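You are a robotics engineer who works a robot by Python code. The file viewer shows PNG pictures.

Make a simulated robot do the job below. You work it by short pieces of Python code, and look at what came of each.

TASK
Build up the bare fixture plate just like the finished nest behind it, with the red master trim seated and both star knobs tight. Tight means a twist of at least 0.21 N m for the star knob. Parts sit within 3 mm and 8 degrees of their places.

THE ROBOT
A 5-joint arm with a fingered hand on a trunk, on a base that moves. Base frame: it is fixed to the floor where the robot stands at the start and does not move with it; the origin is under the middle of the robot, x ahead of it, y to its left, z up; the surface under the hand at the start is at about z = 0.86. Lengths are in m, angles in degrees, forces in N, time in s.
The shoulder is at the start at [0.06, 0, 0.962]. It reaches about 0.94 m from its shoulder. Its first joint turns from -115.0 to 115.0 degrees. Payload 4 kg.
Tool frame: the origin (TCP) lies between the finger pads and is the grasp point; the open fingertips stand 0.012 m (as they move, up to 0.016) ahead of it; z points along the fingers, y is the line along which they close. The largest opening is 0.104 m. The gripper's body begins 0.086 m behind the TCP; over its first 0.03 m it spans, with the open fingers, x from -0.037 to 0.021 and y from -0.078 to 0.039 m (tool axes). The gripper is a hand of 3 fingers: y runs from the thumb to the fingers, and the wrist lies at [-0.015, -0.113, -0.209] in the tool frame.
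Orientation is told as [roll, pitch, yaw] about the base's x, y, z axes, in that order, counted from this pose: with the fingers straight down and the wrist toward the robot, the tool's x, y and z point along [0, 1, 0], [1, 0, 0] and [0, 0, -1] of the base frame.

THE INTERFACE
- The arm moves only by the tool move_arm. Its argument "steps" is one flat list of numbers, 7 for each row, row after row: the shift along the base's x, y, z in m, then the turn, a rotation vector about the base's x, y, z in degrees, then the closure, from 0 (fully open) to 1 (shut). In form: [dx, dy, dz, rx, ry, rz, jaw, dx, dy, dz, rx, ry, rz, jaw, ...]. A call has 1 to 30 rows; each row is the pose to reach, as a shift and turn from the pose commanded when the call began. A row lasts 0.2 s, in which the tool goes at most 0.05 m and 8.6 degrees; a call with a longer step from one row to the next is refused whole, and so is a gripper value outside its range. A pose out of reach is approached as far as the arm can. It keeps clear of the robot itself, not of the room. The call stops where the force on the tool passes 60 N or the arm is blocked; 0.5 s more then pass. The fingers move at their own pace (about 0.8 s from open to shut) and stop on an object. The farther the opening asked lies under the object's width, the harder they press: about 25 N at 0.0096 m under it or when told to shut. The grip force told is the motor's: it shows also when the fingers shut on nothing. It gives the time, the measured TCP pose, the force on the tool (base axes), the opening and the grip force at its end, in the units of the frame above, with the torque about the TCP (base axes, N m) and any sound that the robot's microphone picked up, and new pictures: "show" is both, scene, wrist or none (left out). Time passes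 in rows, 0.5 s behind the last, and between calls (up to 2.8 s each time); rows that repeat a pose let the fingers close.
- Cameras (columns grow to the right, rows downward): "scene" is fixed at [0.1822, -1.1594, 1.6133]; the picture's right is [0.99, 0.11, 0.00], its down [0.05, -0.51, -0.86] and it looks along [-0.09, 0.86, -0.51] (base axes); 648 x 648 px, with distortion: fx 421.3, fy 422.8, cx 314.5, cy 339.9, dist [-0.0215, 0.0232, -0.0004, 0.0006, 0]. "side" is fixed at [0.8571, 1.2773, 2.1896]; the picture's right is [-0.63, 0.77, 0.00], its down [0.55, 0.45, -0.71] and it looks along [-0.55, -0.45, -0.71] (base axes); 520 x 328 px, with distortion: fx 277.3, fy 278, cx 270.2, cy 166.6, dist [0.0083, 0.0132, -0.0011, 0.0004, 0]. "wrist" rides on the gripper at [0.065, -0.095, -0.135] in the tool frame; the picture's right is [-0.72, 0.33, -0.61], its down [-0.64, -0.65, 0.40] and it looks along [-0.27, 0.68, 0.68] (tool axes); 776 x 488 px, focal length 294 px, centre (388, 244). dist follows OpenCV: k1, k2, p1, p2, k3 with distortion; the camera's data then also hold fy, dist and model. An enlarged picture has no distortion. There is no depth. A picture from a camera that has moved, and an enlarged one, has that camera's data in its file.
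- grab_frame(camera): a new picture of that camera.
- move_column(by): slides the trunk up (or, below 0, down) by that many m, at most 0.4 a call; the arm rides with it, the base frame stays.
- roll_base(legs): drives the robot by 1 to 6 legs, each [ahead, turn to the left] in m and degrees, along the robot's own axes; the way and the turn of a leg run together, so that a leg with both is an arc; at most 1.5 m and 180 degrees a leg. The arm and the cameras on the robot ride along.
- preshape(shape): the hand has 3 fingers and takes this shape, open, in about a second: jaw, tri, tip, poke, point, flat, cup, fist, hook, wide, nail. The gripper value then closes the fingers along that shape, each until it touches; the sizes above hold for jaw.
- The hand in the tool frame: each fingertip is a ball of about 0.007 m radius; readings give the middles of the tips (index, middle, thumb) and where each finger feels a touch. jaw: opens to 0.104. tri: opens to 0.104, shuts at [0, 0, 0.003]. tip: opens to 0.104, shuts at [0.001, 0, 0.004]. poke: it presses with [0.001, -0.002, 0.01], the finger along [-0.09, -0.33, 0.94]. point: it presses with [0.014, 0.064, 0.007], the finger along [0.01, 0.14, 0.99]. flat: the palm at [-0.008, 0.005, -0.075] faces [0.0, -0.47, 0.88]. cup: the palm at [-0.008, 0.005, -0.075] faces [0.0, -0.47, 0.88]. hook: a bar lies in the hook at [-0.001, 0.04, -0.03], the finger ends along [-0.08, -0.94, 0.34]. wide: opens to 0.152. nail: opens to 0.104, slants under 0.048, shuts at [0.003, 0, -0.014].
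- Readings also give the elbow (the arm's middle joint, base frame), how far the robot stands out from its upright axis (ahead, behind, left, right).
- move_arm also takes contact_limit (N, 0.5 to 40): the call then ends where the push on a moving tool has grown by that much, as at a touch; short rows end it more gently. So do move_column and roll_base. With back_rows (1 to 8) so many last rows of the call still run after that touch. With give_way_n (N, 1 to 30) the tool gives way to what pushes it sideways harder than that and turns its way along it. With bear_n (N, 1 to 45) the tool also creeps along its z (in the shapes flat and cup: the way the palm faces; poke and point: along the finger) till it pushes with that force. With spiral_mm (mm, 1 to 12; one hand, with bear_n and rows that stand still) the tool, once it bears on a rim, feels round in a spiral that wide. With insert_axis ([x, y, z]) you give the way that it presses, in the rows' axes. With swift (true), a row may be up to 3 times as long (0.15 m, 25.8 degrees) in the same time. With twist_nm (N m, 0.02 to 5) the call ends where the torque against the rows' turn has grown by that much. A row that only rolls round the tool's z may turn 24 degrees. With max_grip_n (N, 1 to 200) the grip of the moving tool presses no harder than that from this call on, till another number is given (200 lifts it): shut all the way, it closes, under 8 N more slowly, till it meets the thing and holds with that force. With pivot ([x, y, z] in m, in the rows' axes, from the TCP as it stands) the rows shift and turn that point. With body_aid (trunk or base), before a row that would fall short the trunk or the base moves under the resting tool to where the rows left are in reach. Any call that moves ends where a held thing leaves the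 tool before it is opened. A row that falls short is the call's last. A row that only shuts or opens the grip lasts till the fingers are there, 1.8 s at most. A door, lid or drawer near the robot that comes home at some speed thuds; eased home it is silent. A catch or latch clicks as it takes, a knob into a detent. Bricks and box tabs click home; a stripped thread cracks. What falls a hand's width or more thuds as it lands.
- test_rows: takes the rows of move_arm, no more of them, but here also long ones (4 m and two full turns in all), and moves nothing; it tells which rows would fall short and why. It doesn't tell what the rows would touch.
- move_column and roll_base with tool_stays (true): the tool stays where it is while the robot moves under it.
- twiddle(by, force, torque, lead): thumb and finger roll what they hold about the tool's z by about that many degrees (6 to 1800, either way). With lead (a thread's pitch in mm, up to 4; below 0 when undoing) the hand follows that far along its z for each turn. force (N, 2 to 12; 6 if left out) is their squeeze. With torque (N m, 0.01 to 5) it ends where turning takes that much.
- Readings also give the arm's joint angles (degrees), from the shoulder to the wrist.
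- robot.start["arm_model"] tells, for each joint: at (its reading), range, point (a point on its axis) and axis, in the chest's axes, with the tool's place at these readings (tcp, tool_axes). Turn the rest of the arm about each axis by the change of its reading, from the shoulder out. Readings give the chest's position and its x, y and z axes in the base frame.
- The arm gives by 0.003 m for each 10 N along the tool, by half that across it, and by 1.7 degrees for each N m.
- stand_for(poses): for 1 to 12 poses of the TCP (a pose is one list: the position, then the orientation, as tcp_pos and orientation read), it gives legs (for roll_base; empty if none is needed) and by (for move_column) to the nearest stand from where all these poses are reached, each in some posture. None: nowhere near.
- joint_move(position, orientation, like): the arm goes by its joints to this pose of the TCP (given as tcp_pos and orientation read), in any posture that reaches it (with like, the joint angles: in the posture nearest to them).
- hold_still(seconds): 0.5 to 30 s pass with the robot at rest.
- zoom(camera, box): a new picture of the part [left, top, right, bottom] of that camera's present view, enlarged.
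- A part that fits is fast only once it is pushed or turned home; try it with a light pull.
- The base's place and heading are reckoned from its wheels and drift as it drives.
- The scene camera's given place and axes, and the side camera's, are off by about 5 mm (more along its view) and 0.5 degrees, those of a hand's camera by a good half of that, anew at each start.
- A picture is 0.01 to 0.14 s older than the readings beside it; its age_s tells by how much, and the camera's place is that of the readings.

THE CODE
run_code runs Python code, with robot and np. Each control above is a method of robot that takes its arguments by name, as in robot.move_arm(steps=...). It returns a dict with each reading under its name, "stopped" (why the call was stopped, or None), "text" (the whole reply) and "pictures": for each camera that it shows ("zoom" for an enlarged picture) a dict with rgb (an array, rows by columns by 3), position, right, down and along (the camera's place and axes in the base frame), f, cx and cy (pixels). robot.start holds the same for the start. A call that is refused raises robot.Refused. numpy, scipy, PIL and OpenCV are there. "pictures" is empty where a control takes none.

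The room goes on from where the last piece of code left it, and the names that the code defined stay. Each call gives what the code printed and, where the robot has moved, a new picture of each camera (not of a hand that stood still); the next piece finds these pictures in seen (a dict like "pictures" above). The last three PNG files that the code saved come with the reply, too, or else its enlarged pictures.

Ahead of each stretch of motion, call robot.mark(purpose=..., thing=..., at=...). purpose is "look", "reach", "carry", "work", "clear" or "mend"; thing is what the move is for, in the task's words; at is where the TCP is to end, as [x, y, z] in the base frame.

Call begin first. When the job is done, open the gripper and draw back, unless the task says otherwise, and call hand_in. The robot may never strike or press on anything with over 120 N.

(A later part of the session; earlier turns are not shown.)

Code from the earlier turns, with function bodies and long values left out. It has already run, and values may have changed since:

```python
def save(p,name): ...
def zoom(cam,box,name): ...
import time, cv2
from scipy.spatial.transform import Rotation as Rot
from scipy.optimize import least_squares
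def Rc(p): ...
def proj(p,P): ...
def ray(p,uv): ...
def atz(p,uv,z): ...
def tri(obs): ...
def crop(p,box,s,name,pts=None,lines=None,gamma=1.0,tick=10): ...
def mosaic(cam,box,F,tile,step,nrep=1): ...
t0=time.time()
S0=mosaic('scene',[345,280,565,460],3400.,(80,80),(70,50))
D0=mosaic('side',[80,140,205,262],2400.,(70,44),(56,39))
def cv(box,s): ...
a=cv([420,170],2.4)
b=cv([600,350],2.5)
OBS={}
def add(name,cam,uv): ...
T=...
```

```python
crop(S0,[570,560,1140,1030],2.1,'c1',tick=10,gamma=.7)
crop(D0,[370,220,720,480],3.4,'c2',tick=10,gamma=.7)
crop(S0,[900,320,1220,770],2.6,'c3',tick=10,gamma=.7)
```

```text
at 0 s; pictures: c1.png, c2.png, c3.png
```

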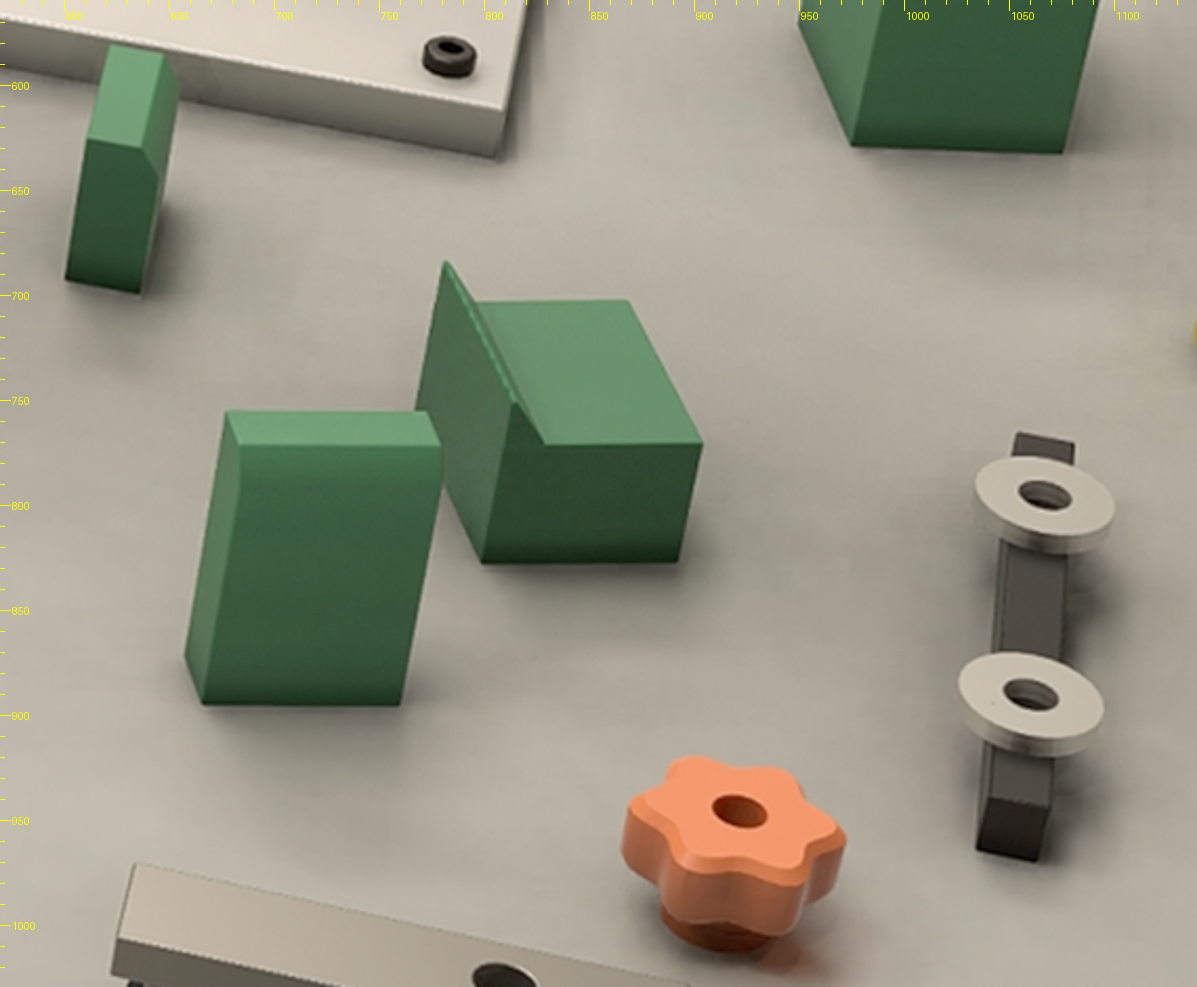

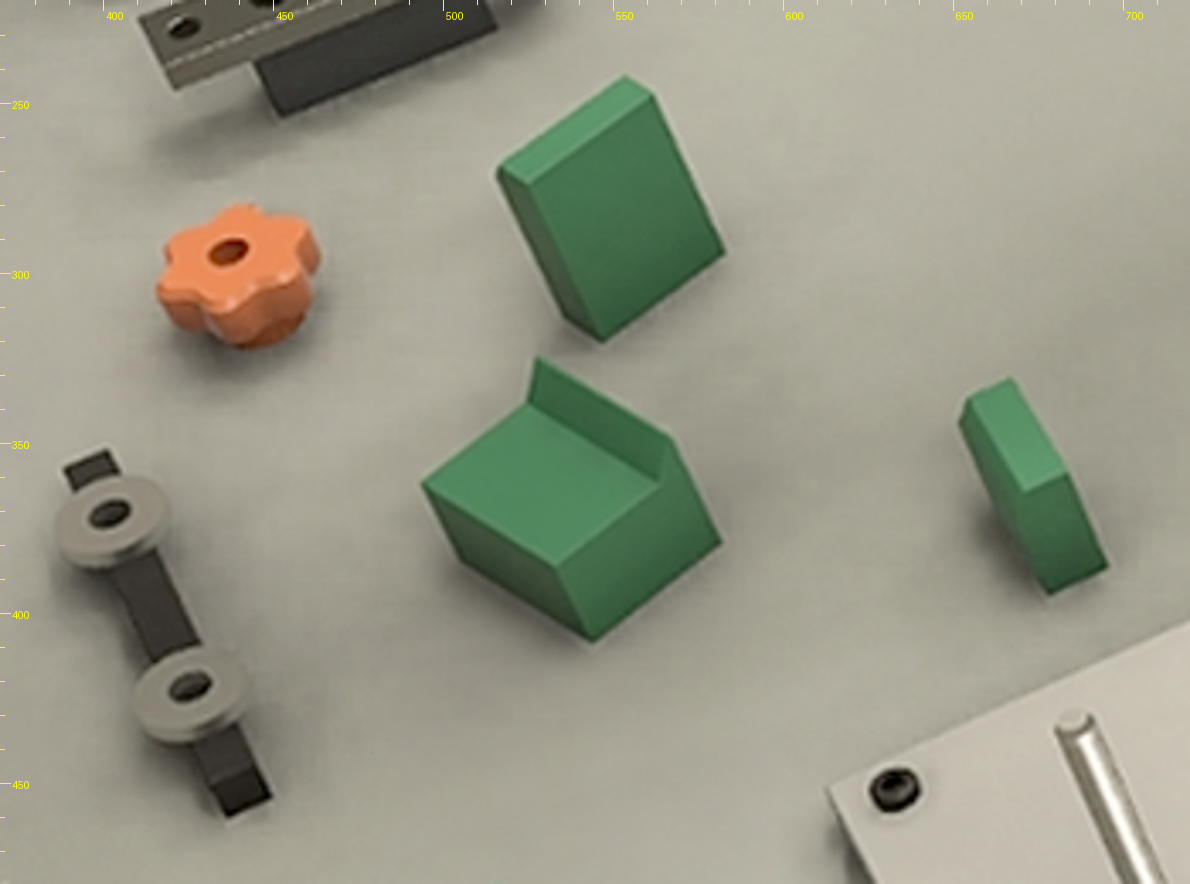

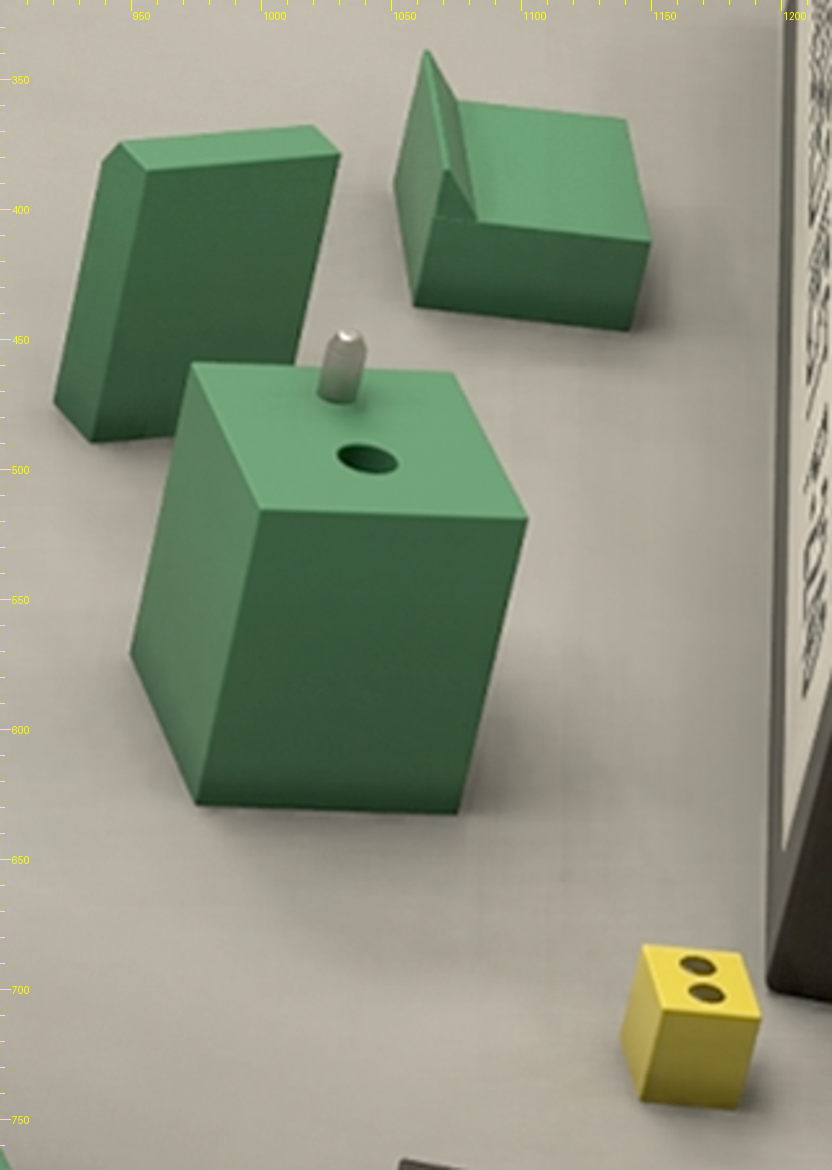

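```python
crop(D0,[380,460,670,810],3.3,'c1',tick=10,gamma=.7)
crop(S0,[570,940,1180,1340],2.0,'c2',tick=10,gamma=.7)
crop(D0,[40,110,560,500],2.4,'c3',tick=10,gamma=.7)
```

```text
at 0 s; pictures: c1.png, c2.png, c3.png
```

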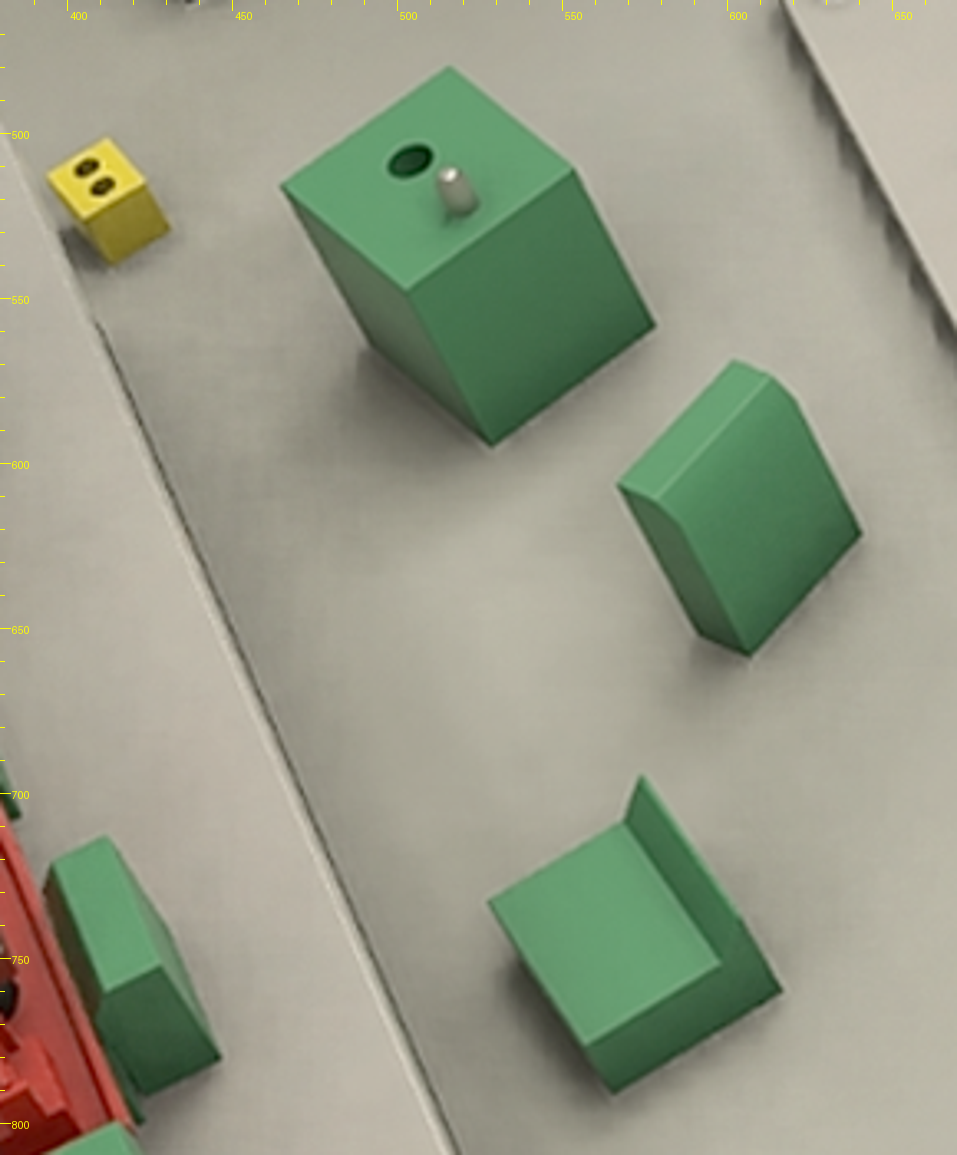

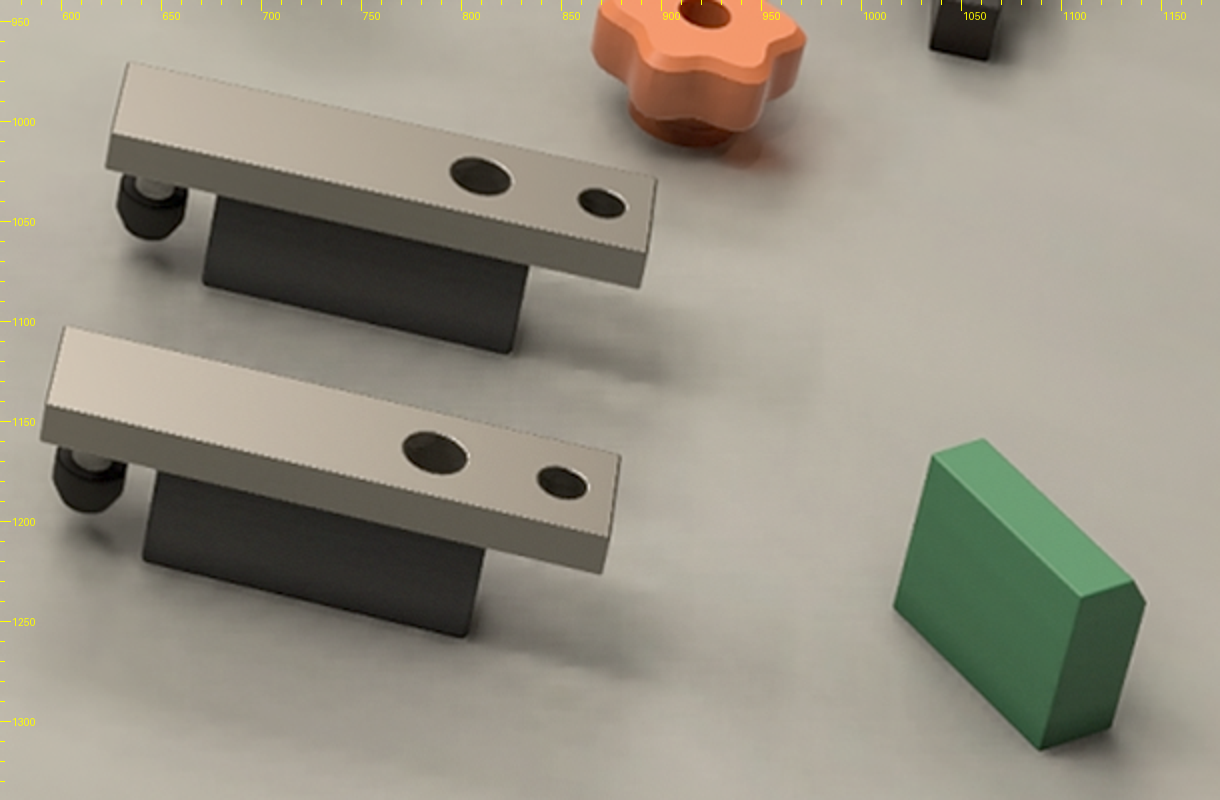

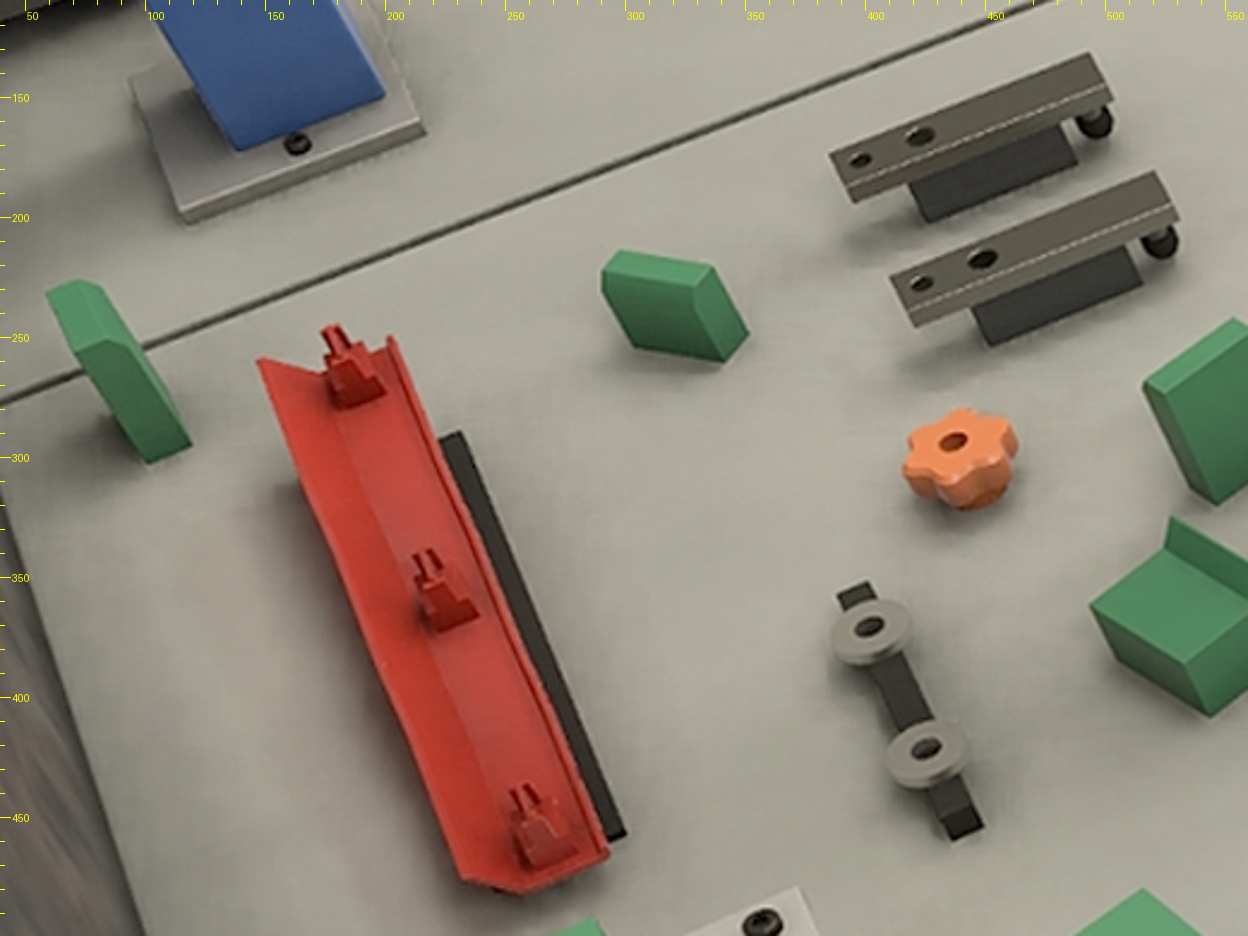

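```python
lib=r'''
from scipy.ndimage import map_coordinates, gaussian_filter
def Rz(d):
    c,s=np.cos(np.radians(d)),np.sin(np.radians(d)); return np.array([[c,-s,0],[s,c,0],[0,0,1.]])
def prism(prof,w):
    n=len(prof); V=np.array([[x,y,z] for y in(-w/2,w/2) for x,z in prof])
    F=[list(range(n)),list(range(2*n-1,n-1,-1))]+[[i,i+n,(i+1)%n+n,(i+1)%n] for i in range(n)]
    return V,F
def shape(o):
    k=o['k']
    if k=='guide':
        t,h=o['t'],o['h']; return prism([(-t/2,0),(t/2,0),(t/2,h-o['cz']),(t/2-o['cx'],h),(-t/2,h)],o['w'])
    if k=='sup':
        t,h=o['t'],o['h']; return prism([(-t/2,0),(t/2,0),(t/2,h),(-t/2+o['lw'],h),(-t/2+o['l0'],h+o['lh']),(-t/2,h+o['lh'])],o['w'])
    if k=='box':
        t,h=o['t'],o['h']; return prism([(-t/2,0),(t/2,0),(t/2,h),(-t/2,h)],o['w'])
def oR(o): return Rot.from_rotvec(np.radians([o.get('rx',0),o.get('ry',0),0])).as_matrix()@Rz(o['yaw'])
def wverts(o):
    V,F=shape(o); return V@oR(o).T+[o['x'],o['y'],o['z']],F
def edges(F):
    E={}
    for fi,f in enumerate(F):
        for a,b in zip(f,f[1:]+f[:1]): E.setdefault((min(a,b),max(a,b)),[]).append(fi)
    return E
def fnorm(V,f):
    P=V[f]; n=np.cross(P-P[0],np.roll(P,-1,0)-P[0]).sum(0); return n/(np.linalg.norm(n)+1e-15)
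def hidden(c,P,objs):
    hid=np.zeros(len(P),bool); D=P-c
    from matplotlib.path import Path
    return hid
def inpoly(q,poly):
    x,y=q[:,0],q[:,1]; ins=np.zeros(len(q),bool)
    for (x1,y1),(x2,y2) in zip(poly,np.roll(poly,-1,0)):
        ins^=((y1>y)!=(y2>y))&(x<(x2-x1)*(y-y1)/(y2-y1+1e-18)+x1)
    return ins
def hidden(c,P,objs):
    hid=np.zeros(len(P),bool); D=P-c; L=np.linalg.norm(D,axis=1)
    for o in objs:
        V,F=wverts(o)
        cen=V.mean(0); rad=np.linalg.norm(V-cen,axis=1).max()
        if (np.linalg.norm(np.cross(D/L[:,None],cen-c),axis=1)>rad).all(): continue
        for f in F:
            n=fnorm(V,f); den=D@n; t=((V[f[0]]-c)@n)/np.where(abs(den)<1e-12,1e-12,den)
            m=(t>0)&((1-t)*L>0.0008)
            if not m.any(): continue
            ax=[i for i in range(3) if i!=np.argmax(abs(n))]
            hid|=m&inpoly((c+t[:,None]*D)[:,ax],V[f][:,ax])
    return hid
def samples(p,o,objs,sp=4):
    V,F=wverts(o); c=p['position']; fr=[(c-V[f[0]])@fnorm(V,f)>0 for f in F]; uv=proj(p,V); S=[]
    for (a,b),fs in edges(F).items():
        if not any(fr[i] for i in fs): continue
        L=np.linalg.norm(uv[a]-uv[b]); n=min(int((L-4)/sp),30)
        if n<1: continue
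        for t in (2+(np.arange(n)+.5)/n*(L-4))/L: S.append((a,b,t,all(fr[i] for i in fs)))
    if not S: return np.zeros((0,4))
    S=np.array(S,float); P=spts(V,S); q=proj(p,P); H,W=p['rgb'].shape[:2]
    ok=~hidden(c,P,[o]+[x for x in objs if x is not o])&(q[:,0]>3)&(q[:,1]>3)&(q[:,0]<W-4)&(q[:,1]<H-4)&((P-c)@p['along']>0.02)
    return S[ok]
def spts(V,S): return V[S[:,0].astype(int)]*(1-S[:,2:3])+V[S[:,1].astype(int)]*S[:,2:3]
def fimg(p):
    if 'fl' not in p: p['fl']=cv2.GaussianBlur(p['rgb'].astype(np.float32),(0,0),0.8)
    return p['fl']
def getc(p,Q):
    im=fimg(p); return np.stack([map_coordinates(im[...,c],[Q[...,1],Q[...,0]],order=1,mode='nearest') for c in range(3)],-1)
def isgreen(c): return (c[...,1]>1.22*c[...,0])&(c[...,1]>1.12*c[...,2])&(c[...,1]>22)
def isyellow(c): return (c[...,0]>1.6*c[...,2])&(c[...,1]>1.5*c[...,2])&(c[...,0]<1.5*c[...,1])
def search(p,q,tg,R,col=None,thr=1.5):
    n=np.c_[-tg[:,1],tg[:,0]]; s=np.arange(-R-1,R+1.01,.5)
    C=sum(getc(p,q[:,None]+n[:,None]*s[None,:,None]+tg[:,None]*k) for k in(-1.5,0,1.5))/3
    G=np.linalg.norm(C[:,2:]-C[:,:-2],axis=2); s1=s[1:-1]
    pk=np.zeros_like(G,bool); pk[:,1:-1]=(G[:,1:-1]>=G[:,2:])&(G[:,1:-1]>=G[:,:-2])
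    sc=np.sqrt(G)*np.exp(-.5*(s1/(R*.7))**2)*pk
    if col is not None:
        P0=q[:,None]+n[:,None]*s1[None,:,None]
        sc=sc*(col(getc(p,P0+2.5*n[:,None]))|col(getc(p,P0-2.5*n[:,None])))
    i=np.clip(sc.argmax(1),1,G.shape[1]-2); r=np.arange(len(q)); a,b,c=G[r,i-1],G[r,i],G[r,i+1]
    d=s1[i]+.5*np.clip(.5*(a-c)/np.minimum(a-2*b+c,-1e-6),-1,1)
    return q+n*d[:,None],n,(b>thr)&(sc.max(1)>0)
def match(p,o,objs,R,sp=4):
    S=samples(p,o,objs,sp)
    if len(S)==0: return None
    V,F=wverts(o); uv=proj(p,V); q=proj(p,spts(V,S)); tg=uv[S[:,1].astype(int)]-uv[S[:,0].astype(int)]; tg/=np.linalg.norm(tg,axis=1)[:,None]
    m,n,ok=search(p,q,tg,R,{'g':isgreen,'y':isyellow}.get(o.get('col','g')))
    if ok.sum()==0: return None
    return S[ok],m[ok],n[ok]
def eres(p,o,M):
    S,m,n=M; V,F=wverts(o); return ((proj(p,spts(V,S))-m)*n).sum(1)
def fit(o,cams,keys,objs=(),Rs=(10,6,4,3,2),verbose=True,prior=None):
    sc=np.array([1. if k in('yaw','rx','ry') else 1e-3 for k in keys]); x00=np.array([o.get(k,0) for k in keys])/sc
    for R in Rs:
        Ms=[(p,match(p,o,objs,R)) for p in cams]; Ms=[(p,M) for p,M in Ms if M is not None]
        def f(x):
            o2=dict(o); o2.update(zip(keys,x*sc)); return np.concatenate([eres(p,o2,M) for p,M in Ms]+[(x-x00)*np.array([(prior or {}).get(k,.05) for k in keys])])
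        r=least_squares(f,np.array([o.get(k,0) for k in keys])/sc,loss='cauchy',f_scale=max(R/4,.5)); o.update(zip(keys,r.x*sc))
    if verbose: print(o.get('n'),' '.join('%s=%.1f'%(k,o[k]/s) for k,s in zip(keys,sc)),'| n',[len(M[0]) for p,M in Ms],'med %.2f'%np.median(abs(r.fun)))
    return o
def wire(p,objs,occ=None):
    L=[]
    for o in objs:
        V,F=wverts(o); c=p['position']
        if ((V-c)@p['along']).min()<.02: continue
        for (a,b) in edges(F):
            t=np.linspace(0,1,13)[:,None]; P=V[a]*(1-t)+V[b]*t; h=hidden(c,(P[1:]+P[:-1])/2,occ or objs); q=proj(p,P)
            L+=[[q[i],q[i+1]] for i in range(12) if not h[i]]
    return L
'''
open('lib1.py','w').write(lib); exec(lib)
d75=cv([0,0],.75)
ZT=0.865
def two(s,d): return tri([(S0,s),(D0,d)])
A=cv([40,580],1.9);A2=cv([620,30],4);B=cv([570,560],2.1);B2=cv([370,220],3.4);C=cv([900,320],2.6);C2=cv([380,460],3.3);E=cv([570,940],2);E2=cv([40,110],2.4)
PP={'CLa':(A(260,508),A2(413,321)),'CLb':(A(430,438),A2(355,456)),'CLc':(A(583,561),A2(136,450)),'CLd':(A(412,633),A2(199,315)),'CLa0':(A(247,669),A2(463,457)),'CLc0':(A(565,724),A2(189,585)),
'CLh':(A(441,550),A2(245,382)),'CLp':(A(379,447),A2(329,347)),'K1':(A(507,103),A2(713,887)),
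'SHa':(A(100,850),A2(258,72)),'SHb':(A(246,726),A2(260,203)),'SHl1':(A(272,893),A2(73,65)),'SHl2':(A(415,765),A2(71,202)),'SH0':(A(398,958),A2(131,355)),
'G2a':(B(87,139),B2(1011,378)),'G2b':(B(110,45),B2(1069,470)),'G2c':(B(164,53),B2(1023,490)),
'G3a':(B(226,411),B2(655,95)),'G3b':(B(427,411),B2(527,183)),'G3a0':(B(185,657),B2(725,253)),
'SMa':(B(628,301),B2(556,566)),'SMb':(B(703,442),B2(422,484)),'SMl':(B(445,261),B2(672,437)),'SMb0':(B(679,563),B2(461,562)),
'K2':(B(740,811),B2(229,251)),'W1':(B(1044,495),B2(190,686)),'W2':(B(1031,694),B2(110,514)),
'CHa':(C(192,363),C2(575,169)),'CHb':(C(454,373),C2(408,289)),'CHc':(C(528,518),C2(281,186)),'CHd':(C(261,509),C2(450,66)),'CHa0':(C(131,654),C2(655,325)),'CHc0':(C(458,814),C2(371,344)),'CHh':(C(367,458),C2(410,160)),'CHp':(C(349,335),C2(451,174)),
'G7a':(C(148,170),C2(735,359)),'G7b':(C(340,154),C2(618,484)),'G7a0':(C(54,402),C2(862,533)),
'SLa':(C(626,119),C2(587,1044)),'SLb':(C(651,241),C2(488,902)),'SLl':(C(427,50),C2(741,916)),
'Y1a':(C(644,945),C2(148,182)),'Y1b':(C(741,952),C2(84,220)),'Y1c':(C(761,1017),C2(47,175)),'Y1d':(C(663,1009),C2(109,138)),
'B1h':(E(481,176),E2(983,259)),'B1p':(E(602,203),E2(922,284)),'B2h':(E(435,453),E2(919,135)),'B2p':(E(562,482),E2(860,160)),
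'B1a':(E(129,62),E2(1171,199)),'B1b':(E(111,133),E2(1155,171)),'B2a':(E(65,326),E2(1105,81)),'B2b':(E(46,404),E2(1089,53)),
'G10a':(E(932,456),E2(713,266)),'G10b':(E(1081,598),E2(620,250)),'G10c':(E(894,607),E2(749,334))}
for k,(s,d) in PP.items():
    add(k,'S0',s);add(k,'D0',d); X,e=two(s,d); print(k,X,round(e[0],4))
```

```text
CLa [ 0.2243 -0.1934  0.9009] 0.0032
CLb [ 0.2556 -0.1687  0.9011] 0.0033
CLc [ 0.2821 -0.2037  0.9011] 0.0035
CLd [ 0.2509 -0.228   0.901 ] 0.0036
CLa0 [ 0.2242 -0.1935  0.8637] 0.0032
CLc0 [ 0.2821 -0.2041  0.864 ] 0.0036
CLh [ 0.2568 -0.2035  0.9014] 0.0034
CLp [ 0.2451 -0.1873  0.9119] 0.0034
K1 [ 0.2765 -0.0303  0.8867] 0.0023
SHa [ 0.1968 -0.2879  0.8962] 0.0036
SHb [ 0.2214 -0.2521  0.8969] 0.0039
SHl1 [ 0.225  -0.3076  0.9058] 0.0042
SHl2 [ 0.2498 -0.2713  0.9059] 0.0039
SH0 [ 0.2498 -0.2722  0.8636] 0.0042
G2a [ 0.3921 -0.0275  0.8965] 0.0026
G2b [0.3999 0.0052 0.8969] 0.0025
G2c [0.4096 0.0028 0.8973] 0.0025
G3a [ 0.3996 -0.1408  0.9157] 0.0035
G3b [ 0.4329 -0.1382  0.9164] 0.0037
G3a0 [ 0.3995 -0.1419  0.8647] 0.0035
SMa [ 0.4835 -0.0621  0.8906] 0.0034
SMb [ 0.4887 -0.1051  0.8905] 0.0037
SMl [ 0.4497 -0.0661  0.8995] 0.0033
SMb0 [ 0.4887 -0.1056  0.8649] 0.0037
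K2 [ 0.4768 -0.204   0.8865] 0.0044
W1 [ 0.5487 -0.1019  0.8813] 0.0037
W2 [ 0.5336 -0.1597  0.8809] 0.0041
CHa [0.5449 0.077  0.9196] 0.0024
CHb [0.5841 0.0779 0.9197] 0.003
CHc [0.5856 0.0345 0.9195] 0.0029
CHd [0.5462 0.0333 0.9194] 0.0028
CHa0 [0.5447 0.0761 0.8666] 0.0025
CHc0 [0.5853 0.0342 0.8663] 0.0031
CHh [0.5652 0.0494 0.92  ] 0.0027
CHp [0.5646 0.069  0.9305] 0.0028
G7a [0.5513 0.1426 0.9181] 0.0021
G7b [0.5835 0.1513 0.9181] 0.0021
G7a0 [0.5477 0.1551 0.8669] 0.0019
SLa [0.6542 0.2317 0.885 ] 0.002
SLb [0.6483 0.1888 0.8846] 0.002
SLl [0.6207 0.2368 0.8938] 0.0018
Y1a [ 0.5953 -0.0247  0.8823] 0.0037
Y1b [ 0.6091 -0.0256  0.8825] 0.0035
Y1c [ 0.6076 -0.0426  0.8824] 0.0036
Y1d [ 0.5941 -0.0417  0.8823] 0.0036
B1h [ 0.4293 -0.2612  0.894 ] 0.0045
B1p [ 0.4477 -0.2661  0.8939] 0.0045
B2h [ 0.4112 -0.3297  0.894 ] 0.0049
B2p [ 0.4297 -0.3342  0.8937] 0.0049
B1a [ 0.3756 -0.238   0.8946] 0.0043
B1b [ 0.3709 -0.2553  0.8932] 0.0042
B2a [ 0.3578 -0.3055  0.8939] 0.0045
B2b [ 0.3531 -0.3231  0.8928] 0.0046
G10a [ 0.4867 -0.3241  0.8953] 0.0052
G10b [ 0.5019 -0.3541  0.8954] 0.0055
G10c [ 0.4867 -0.3244  0.8643] 0.0052
at 0 s; pictures: none, as the robot has not moved
```

```python
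CAM0={'S0':dict(S0),'D0':dict(D0)}
def pert(p,x):
    R=Rot.from_rotvec(np.radians(x[3:6])).as_matrix(); q=dict(p); q['position']=p['position']+np.array(x[:3])*1e-3
    M=Rc(p); U,_,Vt=np.linalg.svd(M); M=U@Vt
    q['right'],q['down'],q['along']=(M@R.T); return q
pins=[k for k in T if k[0] in 'efsbc' and k[:2] not in('st','sc','br')]
groups=[pins,['scFP','scBP','scFN','scBN'],['CLa0','CLc0','SH0','G3a0','SMb0','CHa0','CHc0','G7a0','G10c'],['K1','K2'],['W1','W2'],['B1h','B1p','B2h','B2p']]
names=list(OBS)
def baf(x):
    cs={'S0':pert(CAM0['S0'],x[:6]),'D0':pert(CAM0['D0'],x[6:12])}; r=[]; X={}
    for k in names:
        X[k],e=tri([(cs[c],uv) for c,uv in OBS[k].items() if c in cs]); 
        for c in cs: r+=list((proj(cs[c],X[k])[0]-OBS[k][c])/.5)
    for g in groups:
        z=np.array([X[k][2] for k in g]); r+=list((z-z.mean())/.0003)
    for a_,b_ in [('CLa','CLa0'),('CLc','CLc0'),('G3a','G3a0'),('SMb','SMb0'),('CHa','CHa0'),('CHc','CHc0'),('G10a','G10c')]: r+=list((X[a_]-X[b_])[:2]/.0004)
    r+=list(x/np.array([4,4,4,.35,.35,.35]*2)); baf.X=X; baf.cs=cs
    return np.array(r)
r=least_squares(baf,np.zeros(12),loss='soft_l1'); print(r.x,np.median(abs(r.fun))); baf(r.x); X=baf.X
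for k in ('position','right','down','along'): S0[k]=baf.cs['S0'][k]; D0[k]=baf.cs['D0'][k]
ZT=np.mean([X[k][2] for k in groups[2]]); print('table',ZT,'pins',np.mean([X[k][2] for k in pins]),'plate',[X[k][2] for k in('kFN','kBN','kBP','kFP')])
pc=np.mean([X[k] for k in groups[1]],0); v=X['scFP']+X['scBP']-X['scFN']-X['scBN']; pyaw=np.degrees(np.arctan2(v[1],v[0]))-90; print(pc,pyaw)
for k in T: print(k,np.round((X[k]-[pc[0],pc[1],ZT])@Rz(pyaw)*1e3,1))
```

```text
[ 0.1285  0.7446 -4.2696 -0.22   -0.0289 -0.3057 -0.1281 -0.7457  4.2723  0.0018 -0.2132  0.3685] 0.16595117147608107
table 0.8607786966316282 pins 0.8819760755840182 plate [np.float64(0.871751628021324), np.float64(0.8719603796437178), np.float64(0.8716092802489822), np.float64(0.8718398749515659)]
[0.4568 0.1945 0.8757] -14.782393326813278
eP0 [-24.5 127.5  21.2]
eP1 [ -6.4 127.3  21.4]
fP1 [-40.9  88.8  21.1]
fP0 [-41.   71.   21.4]
sP1 [-15.4  91.8  21.2]
sP0 [-15.2  68.   21.1]
brP [-19.2  39.9  19.6]
sM1 [-15.3  11.8  21.3]
sM0 [-15.3 -11.8  21.2]
bP1 [11.6 48.9 21.1]
bP0 [11.7 31.2 21.3]
brN [-19.2 -40.1  19.6]
bN1 [ 11.7 -30.9  21.3]
bN0 [ 11.6 -48.7  21.3]
sN1 [-15.4 -67.9  21.2]
sN0 [-15.3 -91.8  21.1]
fN1 [-40.8 -70.7  21.1]
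fN0 [-40.8 -88.6  21.1]
eN0 [ -24.3 -127.5   21.1]
eN1 [  -6.3 -127.8   21.2]
cP [49.7 79.8 21. ]
stP [30.9 79.6 73.2]
cN [ 49.6 -79.8  21.3]
stN [ 30.9 -79.3  89.2]
scFP [-62.9 157.5  14.9]
scBP [ 62.9 157.7  14.8]
scFN [ -62.9 -157.7   15. ]
scBN [  62.9 -157.5   15.1]
kFN [ -73.8 -169.5   11. ]
kBN [  74.4 -169.    11.2]
kBP [ 74.6 169.2  10.8]
kFP [-74.5 168.3  11.1]
at 0 s; pictures: none, as the robot has not moved
```

```python
def ang(v): return float(np.degrees(np.arctan2(v[1],v[0])))
mm=1e-3
def G(n,c,yaw,h,z=None): return dict(n=n,k='guide',x=c[0],y=c[1],z=ZT if z is None else z,yaw=yaw,t=.013,w=.0335,h=h,cx=.003,cz=.005)
def u2(y): return np.array([np.cos(np.radians(y)),np.sin(np.radians(y)),0])
O={}
y=ang(X['G2b']-X['G2a'])-90; O['G2']=G('G2',(X['G2a']+X['G2b'])/2+u2(y)*.0065,y,X['G2a'][2]-ZT)
y=ang(X['G3b']-X['G3a'])-90; O['G3']=G('G3',(X['G3a']+X['G3b'])/2+u2(y)*.0065,y,X['G3a'][2]-ZT)
y=ang(X['G7b']-X['G7a'])+90; O['G7']=G('G7',(X['G7a']+X['G7b'])/2+u2(y)*.0065,y,X['G7a'][2]-ZT)
y=ang(X['G10b']-X['G10a'])+90; O['G10']=G('G10',(X['G10a']+X['G10b'])/2+u2(y)*.0065,y,X['G10a'][2]-ZT)
def SU(n,a_,b_):
    y=ang(X[a_]-X[b_])-90; return dict(n=n,k='sup',z=ZT,yaw=y,t=.0345,w=.0435,h=X[a_][2]-ZT,lw=.007,l0=.001,lh=.009,**dict(zip('xy',(X[a_]+X[b_])/2-u2(y)*.01725)))
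O['SM']=SU('SM','SMa','SMb');O['SL']=SU('SL','SLa','SLb');O['SH']=SU('SH','SHa','SHb')
for n in('CL','CH'):
    c=np.mean([X[n+k] for k in 'abcd'],0); O[n]=dict(n=n,k='box',x=c[0],y=c[1],z=ZT,yaw=ang(X[n+'p']-X[n+'h']),t=.044,w=.04,h=c[2]-ZT)
c=np.mean([X['Y1'+k] for k in 'abcd'],0); O['Y1']=dict(n='Y1',k='box',col='y',x=c[0],y=c[1],z=ZT,yaw=ang(X['Y1b']-X['Y1a']),t=.014,w=.017,h=c[2]-ZT)
crop(S0,[330,250,470,430],5,'c1',gamma=.7); crop(D0,[900,380,990,490],8,'c2',gamma=.7); crop(S0,[1500,770,1650,900],6,'c3',gamma=.7)
KEY={'guide':['x','y','yaw','t','w','h','cx','cz'],'sup':['x','y','yaw','t','w','h','lw','lh'],'box':['x','y','yaw','t','w','h']}
for o in O.values(): fit(o,[S0,D0],KEY[o['k']],list(O.values()),Rs=(5,3,2,2))
```

```text
G2 x=410.7 y=-22.1 yaw=-14.3 t=13.8 w=31.9 h=31.3 cx=4.0 cz=6.9 | n [94, 47] med 0.19
G3 x=424.7 y=-156.9 yaw=-84.9 t=14.0 w=33.6 h=51.4 cx=4.2 cz=3.7 | n [175, 78] med 0.09
G7 x=573.4 y=143.2 yaw=105.5 t=13.6 w=33.7 h=51.4 cx=3.5 cz=4.5 | n [119, 87] med 0.15
G10 x=508.7 y=-345.2 yaw=27.3 t=13.8 w=33.6 h=31.5 cx=3.7 cz=4.0 | n [160, 55] med 0.08
SM x=477.0 y=-95.8 yaw=6.7 t=34.7 w=43.6 h=25.4 lw=7.3 lh=9.1 | n [179, 98] med 0.14
SL x=642.3 y=202.9 yaw=-8.3 t=34.9 w=44.1 h=17.4 lw=7.4 lh=8.9 | n [141, 110] med 0.21
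SH x=231.7 y=-290.2 yaw=-214.6 t=34.6 w=43.7 h=33.5 lw=7.3 lh=9.1 | n [245, 79] med 0.19
CL x=261.4 y=-209.0 yaw=127.7 t=43.5 w=39.8 h=37.4 | n [173, 83] med 0.12
CH x=573.0 y=45.4 yaw=91.7 t=43.9 w=39.7 h=53.4 | n [196, 105] med 0.14
Y1 x=609.7 y=-43.5 yaw=-4.2 t=13.7 w=17.0 h=16.5 | n [62, 30] med 0.12
at 0 s; pictures: c1.png, c2.png, c3.png
```

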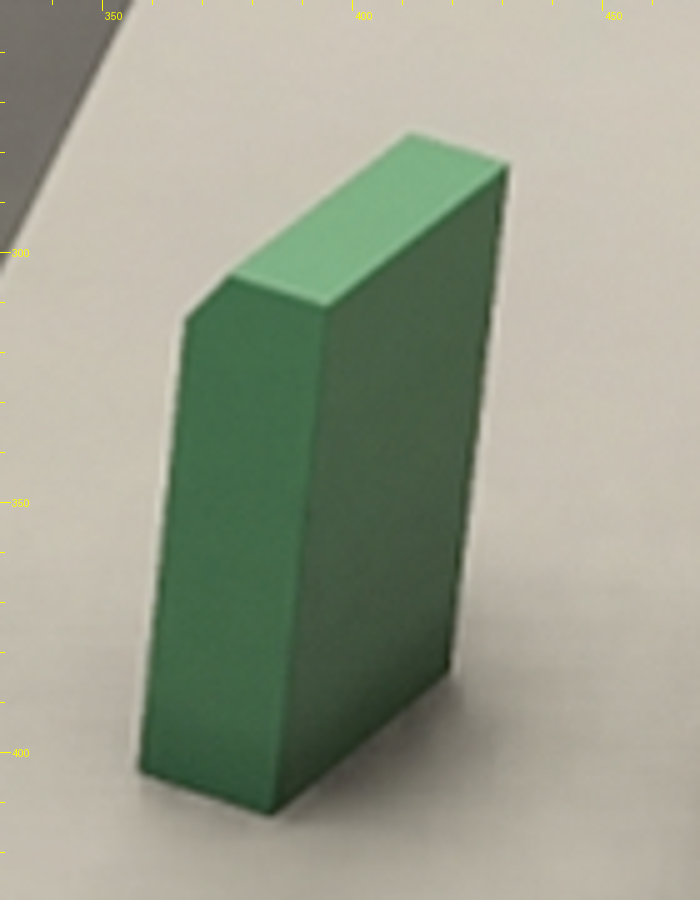

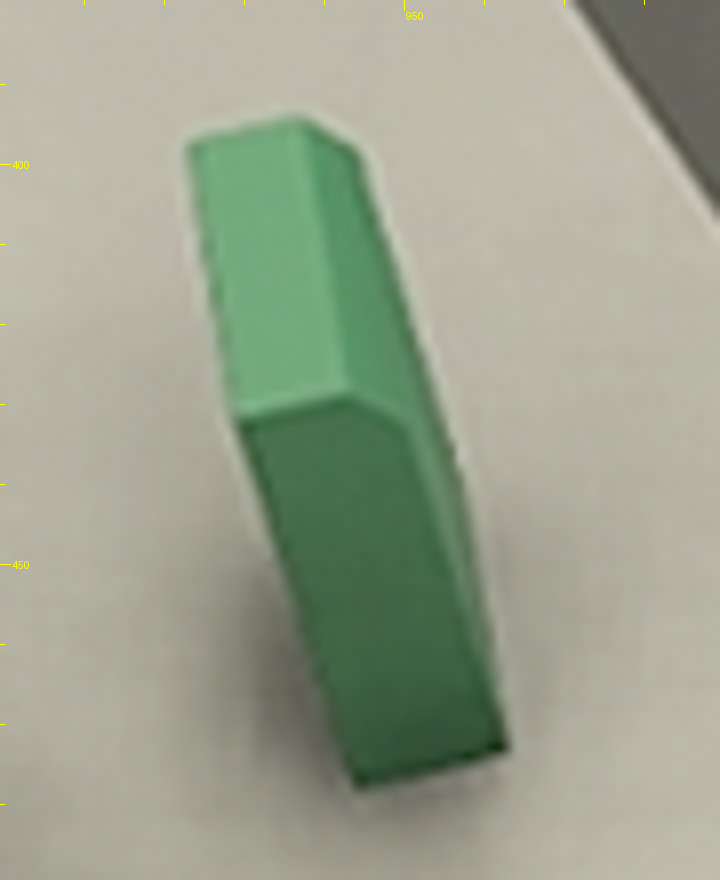

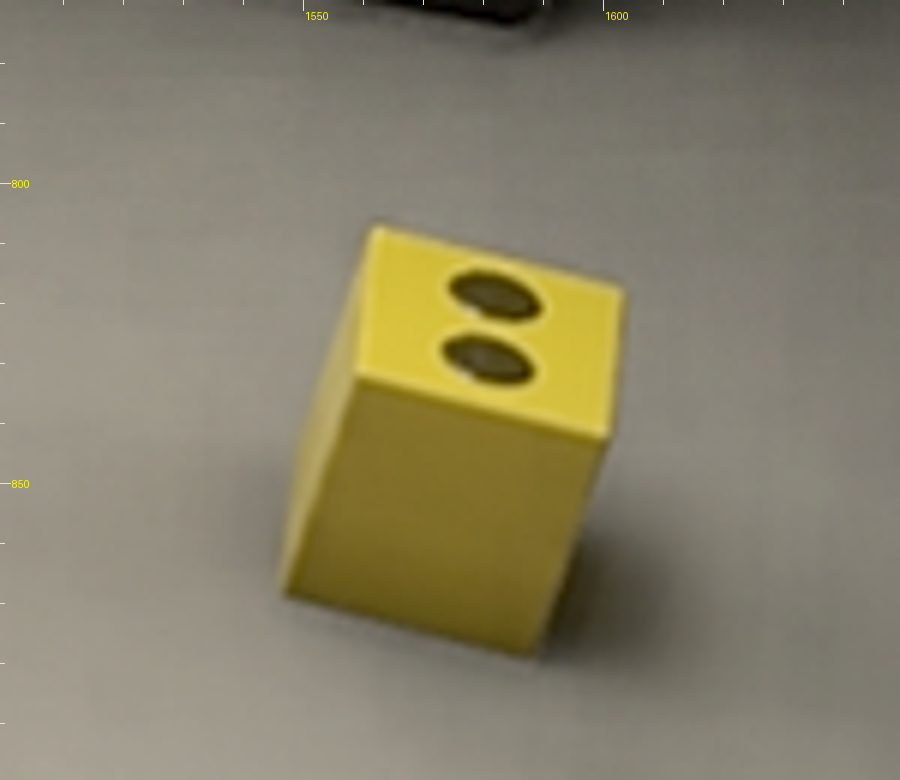

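```python
a=cv([330,250],5);b=cv([900,380],8)
p1,_=two(a(328,307),b(187,147)); p2,_=two(a(509,165),b(238,420)); print(p1,p2)
y=ang(p2-p1)+90; O['G1']=G('G1',(p1+p2)/2+u2(y)*.007,y,p1[2]-ZT)
a=cv([1500,770],6); q=[atz(S0,a(*v),ZT+.0165) for v in[(374,226),(625,290),(608,440),(359,376)]]; c=np.mean(q,0)
O['Y2']=dict(n='Y2',k='box',col='y',x=c[0],y=c[1],z=ZT,yaw=ang(q[1]-q[0]),t=.014,w=.017,h=.0165)
p1=atz(D0,E2(148,463),ZT);p2=atz(D0,E2(192,444),ZT); print(p1,p2,np.linalg.norm(p1-p2))
y=ang(p2-p1); O['G11']=G('G11',(p1+p2)/2+u2(y+90)*.017,y,.0515)
for n in('G1','G2','G3','G7','G10','G11'): O[n].update(t=.0138,w=.0337,cx=.004,cz=.007)
W0=mosaic('wrist',[0,215,340,488],1200.,(190,120),(150,77))
for n in('G1','G2','G3','G7','G10'): fit(O[n],[S0,D0],KEY['guide'],list(O.values()),Rs=(4,3,2,2))
fit(O['G11'],[D0],['x','y','yaw','h'],list(O.values()),Rs=(5,3,2,2))
fit(O['Y2'],[S0],KEY['box'],list(O.values()),Rs=(4,3,2,2))
crop(S0,[1180,100,1700,800],1.7,'c1',gamma=.7); crop(D0,[120,470,570,1040],2.1,'c2',gamma=.7)
crop(W0,[0,0,W0['rgb'].shape[1],W0['rgb'].shape[0]],.9,'c3',lines=wire(W0,list(O.values())),tick=20)
```

```text
[0.3289 0.1763 0.9117] [0.3463 0.2049 0.9119]
[ 0.6474 -0.427   0.8608] [ 0.6345 -0.4244  0.8608] 0.01320046402633672
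Traceback (most recent call last):
  File "code15", line 10, in <module>
    W0=mosaic('wrist',[0,215,340,488],1200.,(190,120),(150,77))
  File "code7", line 7, in mosaic
    tl.append(robot.zoom(camera=cam,box=[int(u),int(v),int(u+tile[0]),int(v+tile[1])])['pictures']['zoom'])
              ~~~~~~~~~~^^^^^^^^^^^^^^^^^^^^^^^^^^^^^^^^^^^^^^^^^^^^^^^^^^^^^^^^^^^^^^
Refused: 489 is not a number from 0 to 488
at 0 s; pictures: 033_zoom.png, 034_zoom.png
```

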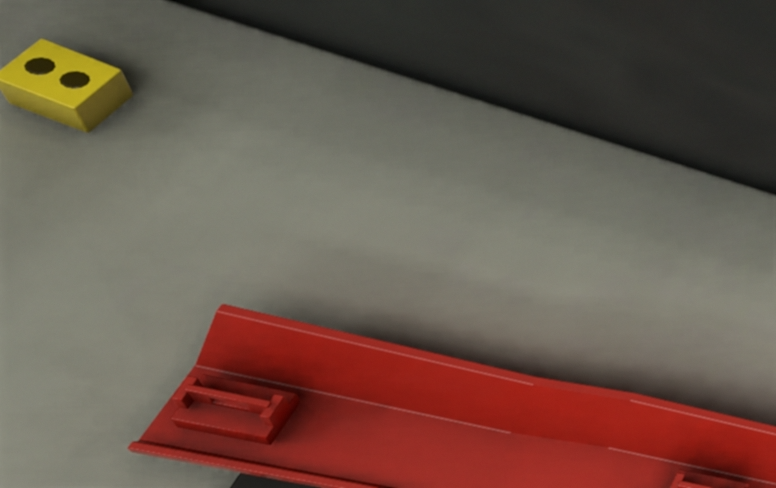

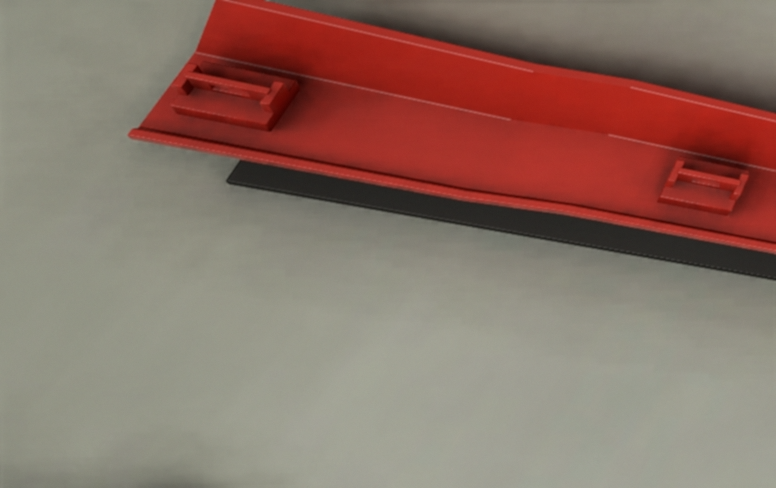

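```python
SZ={'scene':(648,648),'side':(520,328),'wrist':(776,488)}
def mosaic(cam,box,F,tile,nrep=1):
    l,t,r,b=box; W,H=SZ[cam]; l=max(l,0);t=max(t,0);r=min(r,W);b=min(b,H); tl=[]
    tile=(min(tile[0],W),min(tile[1],H))
    def st(a,b_,w,M):
        if b_-a<=w: return [int(np.clip((a+b_-w)/2,0,M-w))]
        return np.linspace(a,b_-w,int(np.ceil((b_-a-w)/(w*.88)))+1).astype(int)
    for u in st(l,r,tile[0],W):
        for v in st(t,b,tile[1],H):
            for _ in range(nrep): tl.append(robot.zoom(camera=cam,box=[int(u),int(v),int(u+tile[0]),int(v+tile[1])])['pictures']['zoom'])
    xs=[];ys=[]
    for z in tl:
        h,w=z['rgb'].shape[:2]
        xs+=[(0-z['cx'])/z['f'],(w-1-z['cx'])/z['f']]; ys+=[(0-z['cy'])/z['f'],(h-1-z['cy'])/z['f']]
    cx=-min(xs)*F; cy=-min(ys)*F; W=int((max(xs)-min(xs))*F); H=int((max(ys)-min(ys))*F)
    acc=np.zeros((H,W,3),np.float32); wt=np.zeros((H,W),np.float32)+1e-6
    for z in tl:
        s=F/z['f']; M=np.array([[s,0,cx-s*z['cx']],[0,s,cy-s*z['cy']]])
        h,w=z['rgb'].shape[:2]
        m=np.minimum.outer(np.minimum(np.arange(h),np.arange(h)[::-1]),np.minimum(np.arange(w),np.arange(w)[::-1])).astype(np.float32)
        m=np.clip(m-1,0.01,30)
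        m2=cv2.warpAffine(m,M,(W,H)); acc+=cv2.warpAffine(z['rgb'].astype(np.float32),M,(W,H),flags=cv2.INTER_CUBIC,borderMode=cv2.BORDER_REPLICATE)*m2[...,None]; wt+=m2
    p={k:tl[0][k] for k in ('position','right','down','along')}; p.update(f=F,cx=cx,cy=cy,rgb=np.clip(acc/wt[...,None],0,255).astype(np.uint8)); return p
def full(p,s,name,**k): crop(p,[0,0,p['rgb'].shape[1],p['rgb'].shape[0]],s,name,**k)
W0=mosaic('wrist',[0,215,340,488],1200.,(191,120))
for n in('G1','G2','G3','G7','G10'): fit(O[n],[S0,D0],KEY['guide'],list(O.values()),Rs=(4,3,2,2))
fit(O['G11'],[D0],['x','y','yaw','h'],list(O.values()),Rs=(5,3,2,2))
fit(O['Y2'],[S0],KEY['box'],list(O.values()),Rs=(4,3,2,2))
crop(S0,[1180,100,1700,800],1.7,'c1',gamma=.7); crop(D0,[120,470,570,1040],2.1,'c2',gamma=.7)
full(W0,.9,'c3',lines=wire(W0,list(O.values())),tick=20)
```

```text
G1 x=331.7 y=193.6 yaw=148.2 t=13.5 w=33.9 h=51.5 cx=3.6 cz=6.7 | n [115, 65] med 0.14
G2 x=410.7 y=-22.1 yaw=-14.2 t=13.8 w=32.1 h=31.2 cx=4.0 cz=6.7 | n [96, 47] med 0.20
G3 x=424.8 y=-156.9 yaw=-84.9 t=14.0 w=33.6 h=51.4 cx=4.2 cz=5.0 | n [166, 67] med 0.08
G7 x=573.4 y=143.2 yaw=105.5 t=13.6 w=33.7 h=51.4 cx=3.5 cz=4.5 | n [119, 87] med 0.15
G10 x=508.7 y=-345.2 yaw=27.3 t=13.8 w=33.5 h=31.5 cx=3.7 cz=5.7 | n [136, 53] med 0.09
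G11 x=637.7 y=-440.8 yaw=168.0 h=51.7 | n [63] med 0.15
Y2 x=736.1 y=-112.4 yaw=-21.7 t=13.7 w=16.9 h=16.6 | n [66] med 0.06
at 0 s; pictures: c1.png, c2.png, c3.png
```

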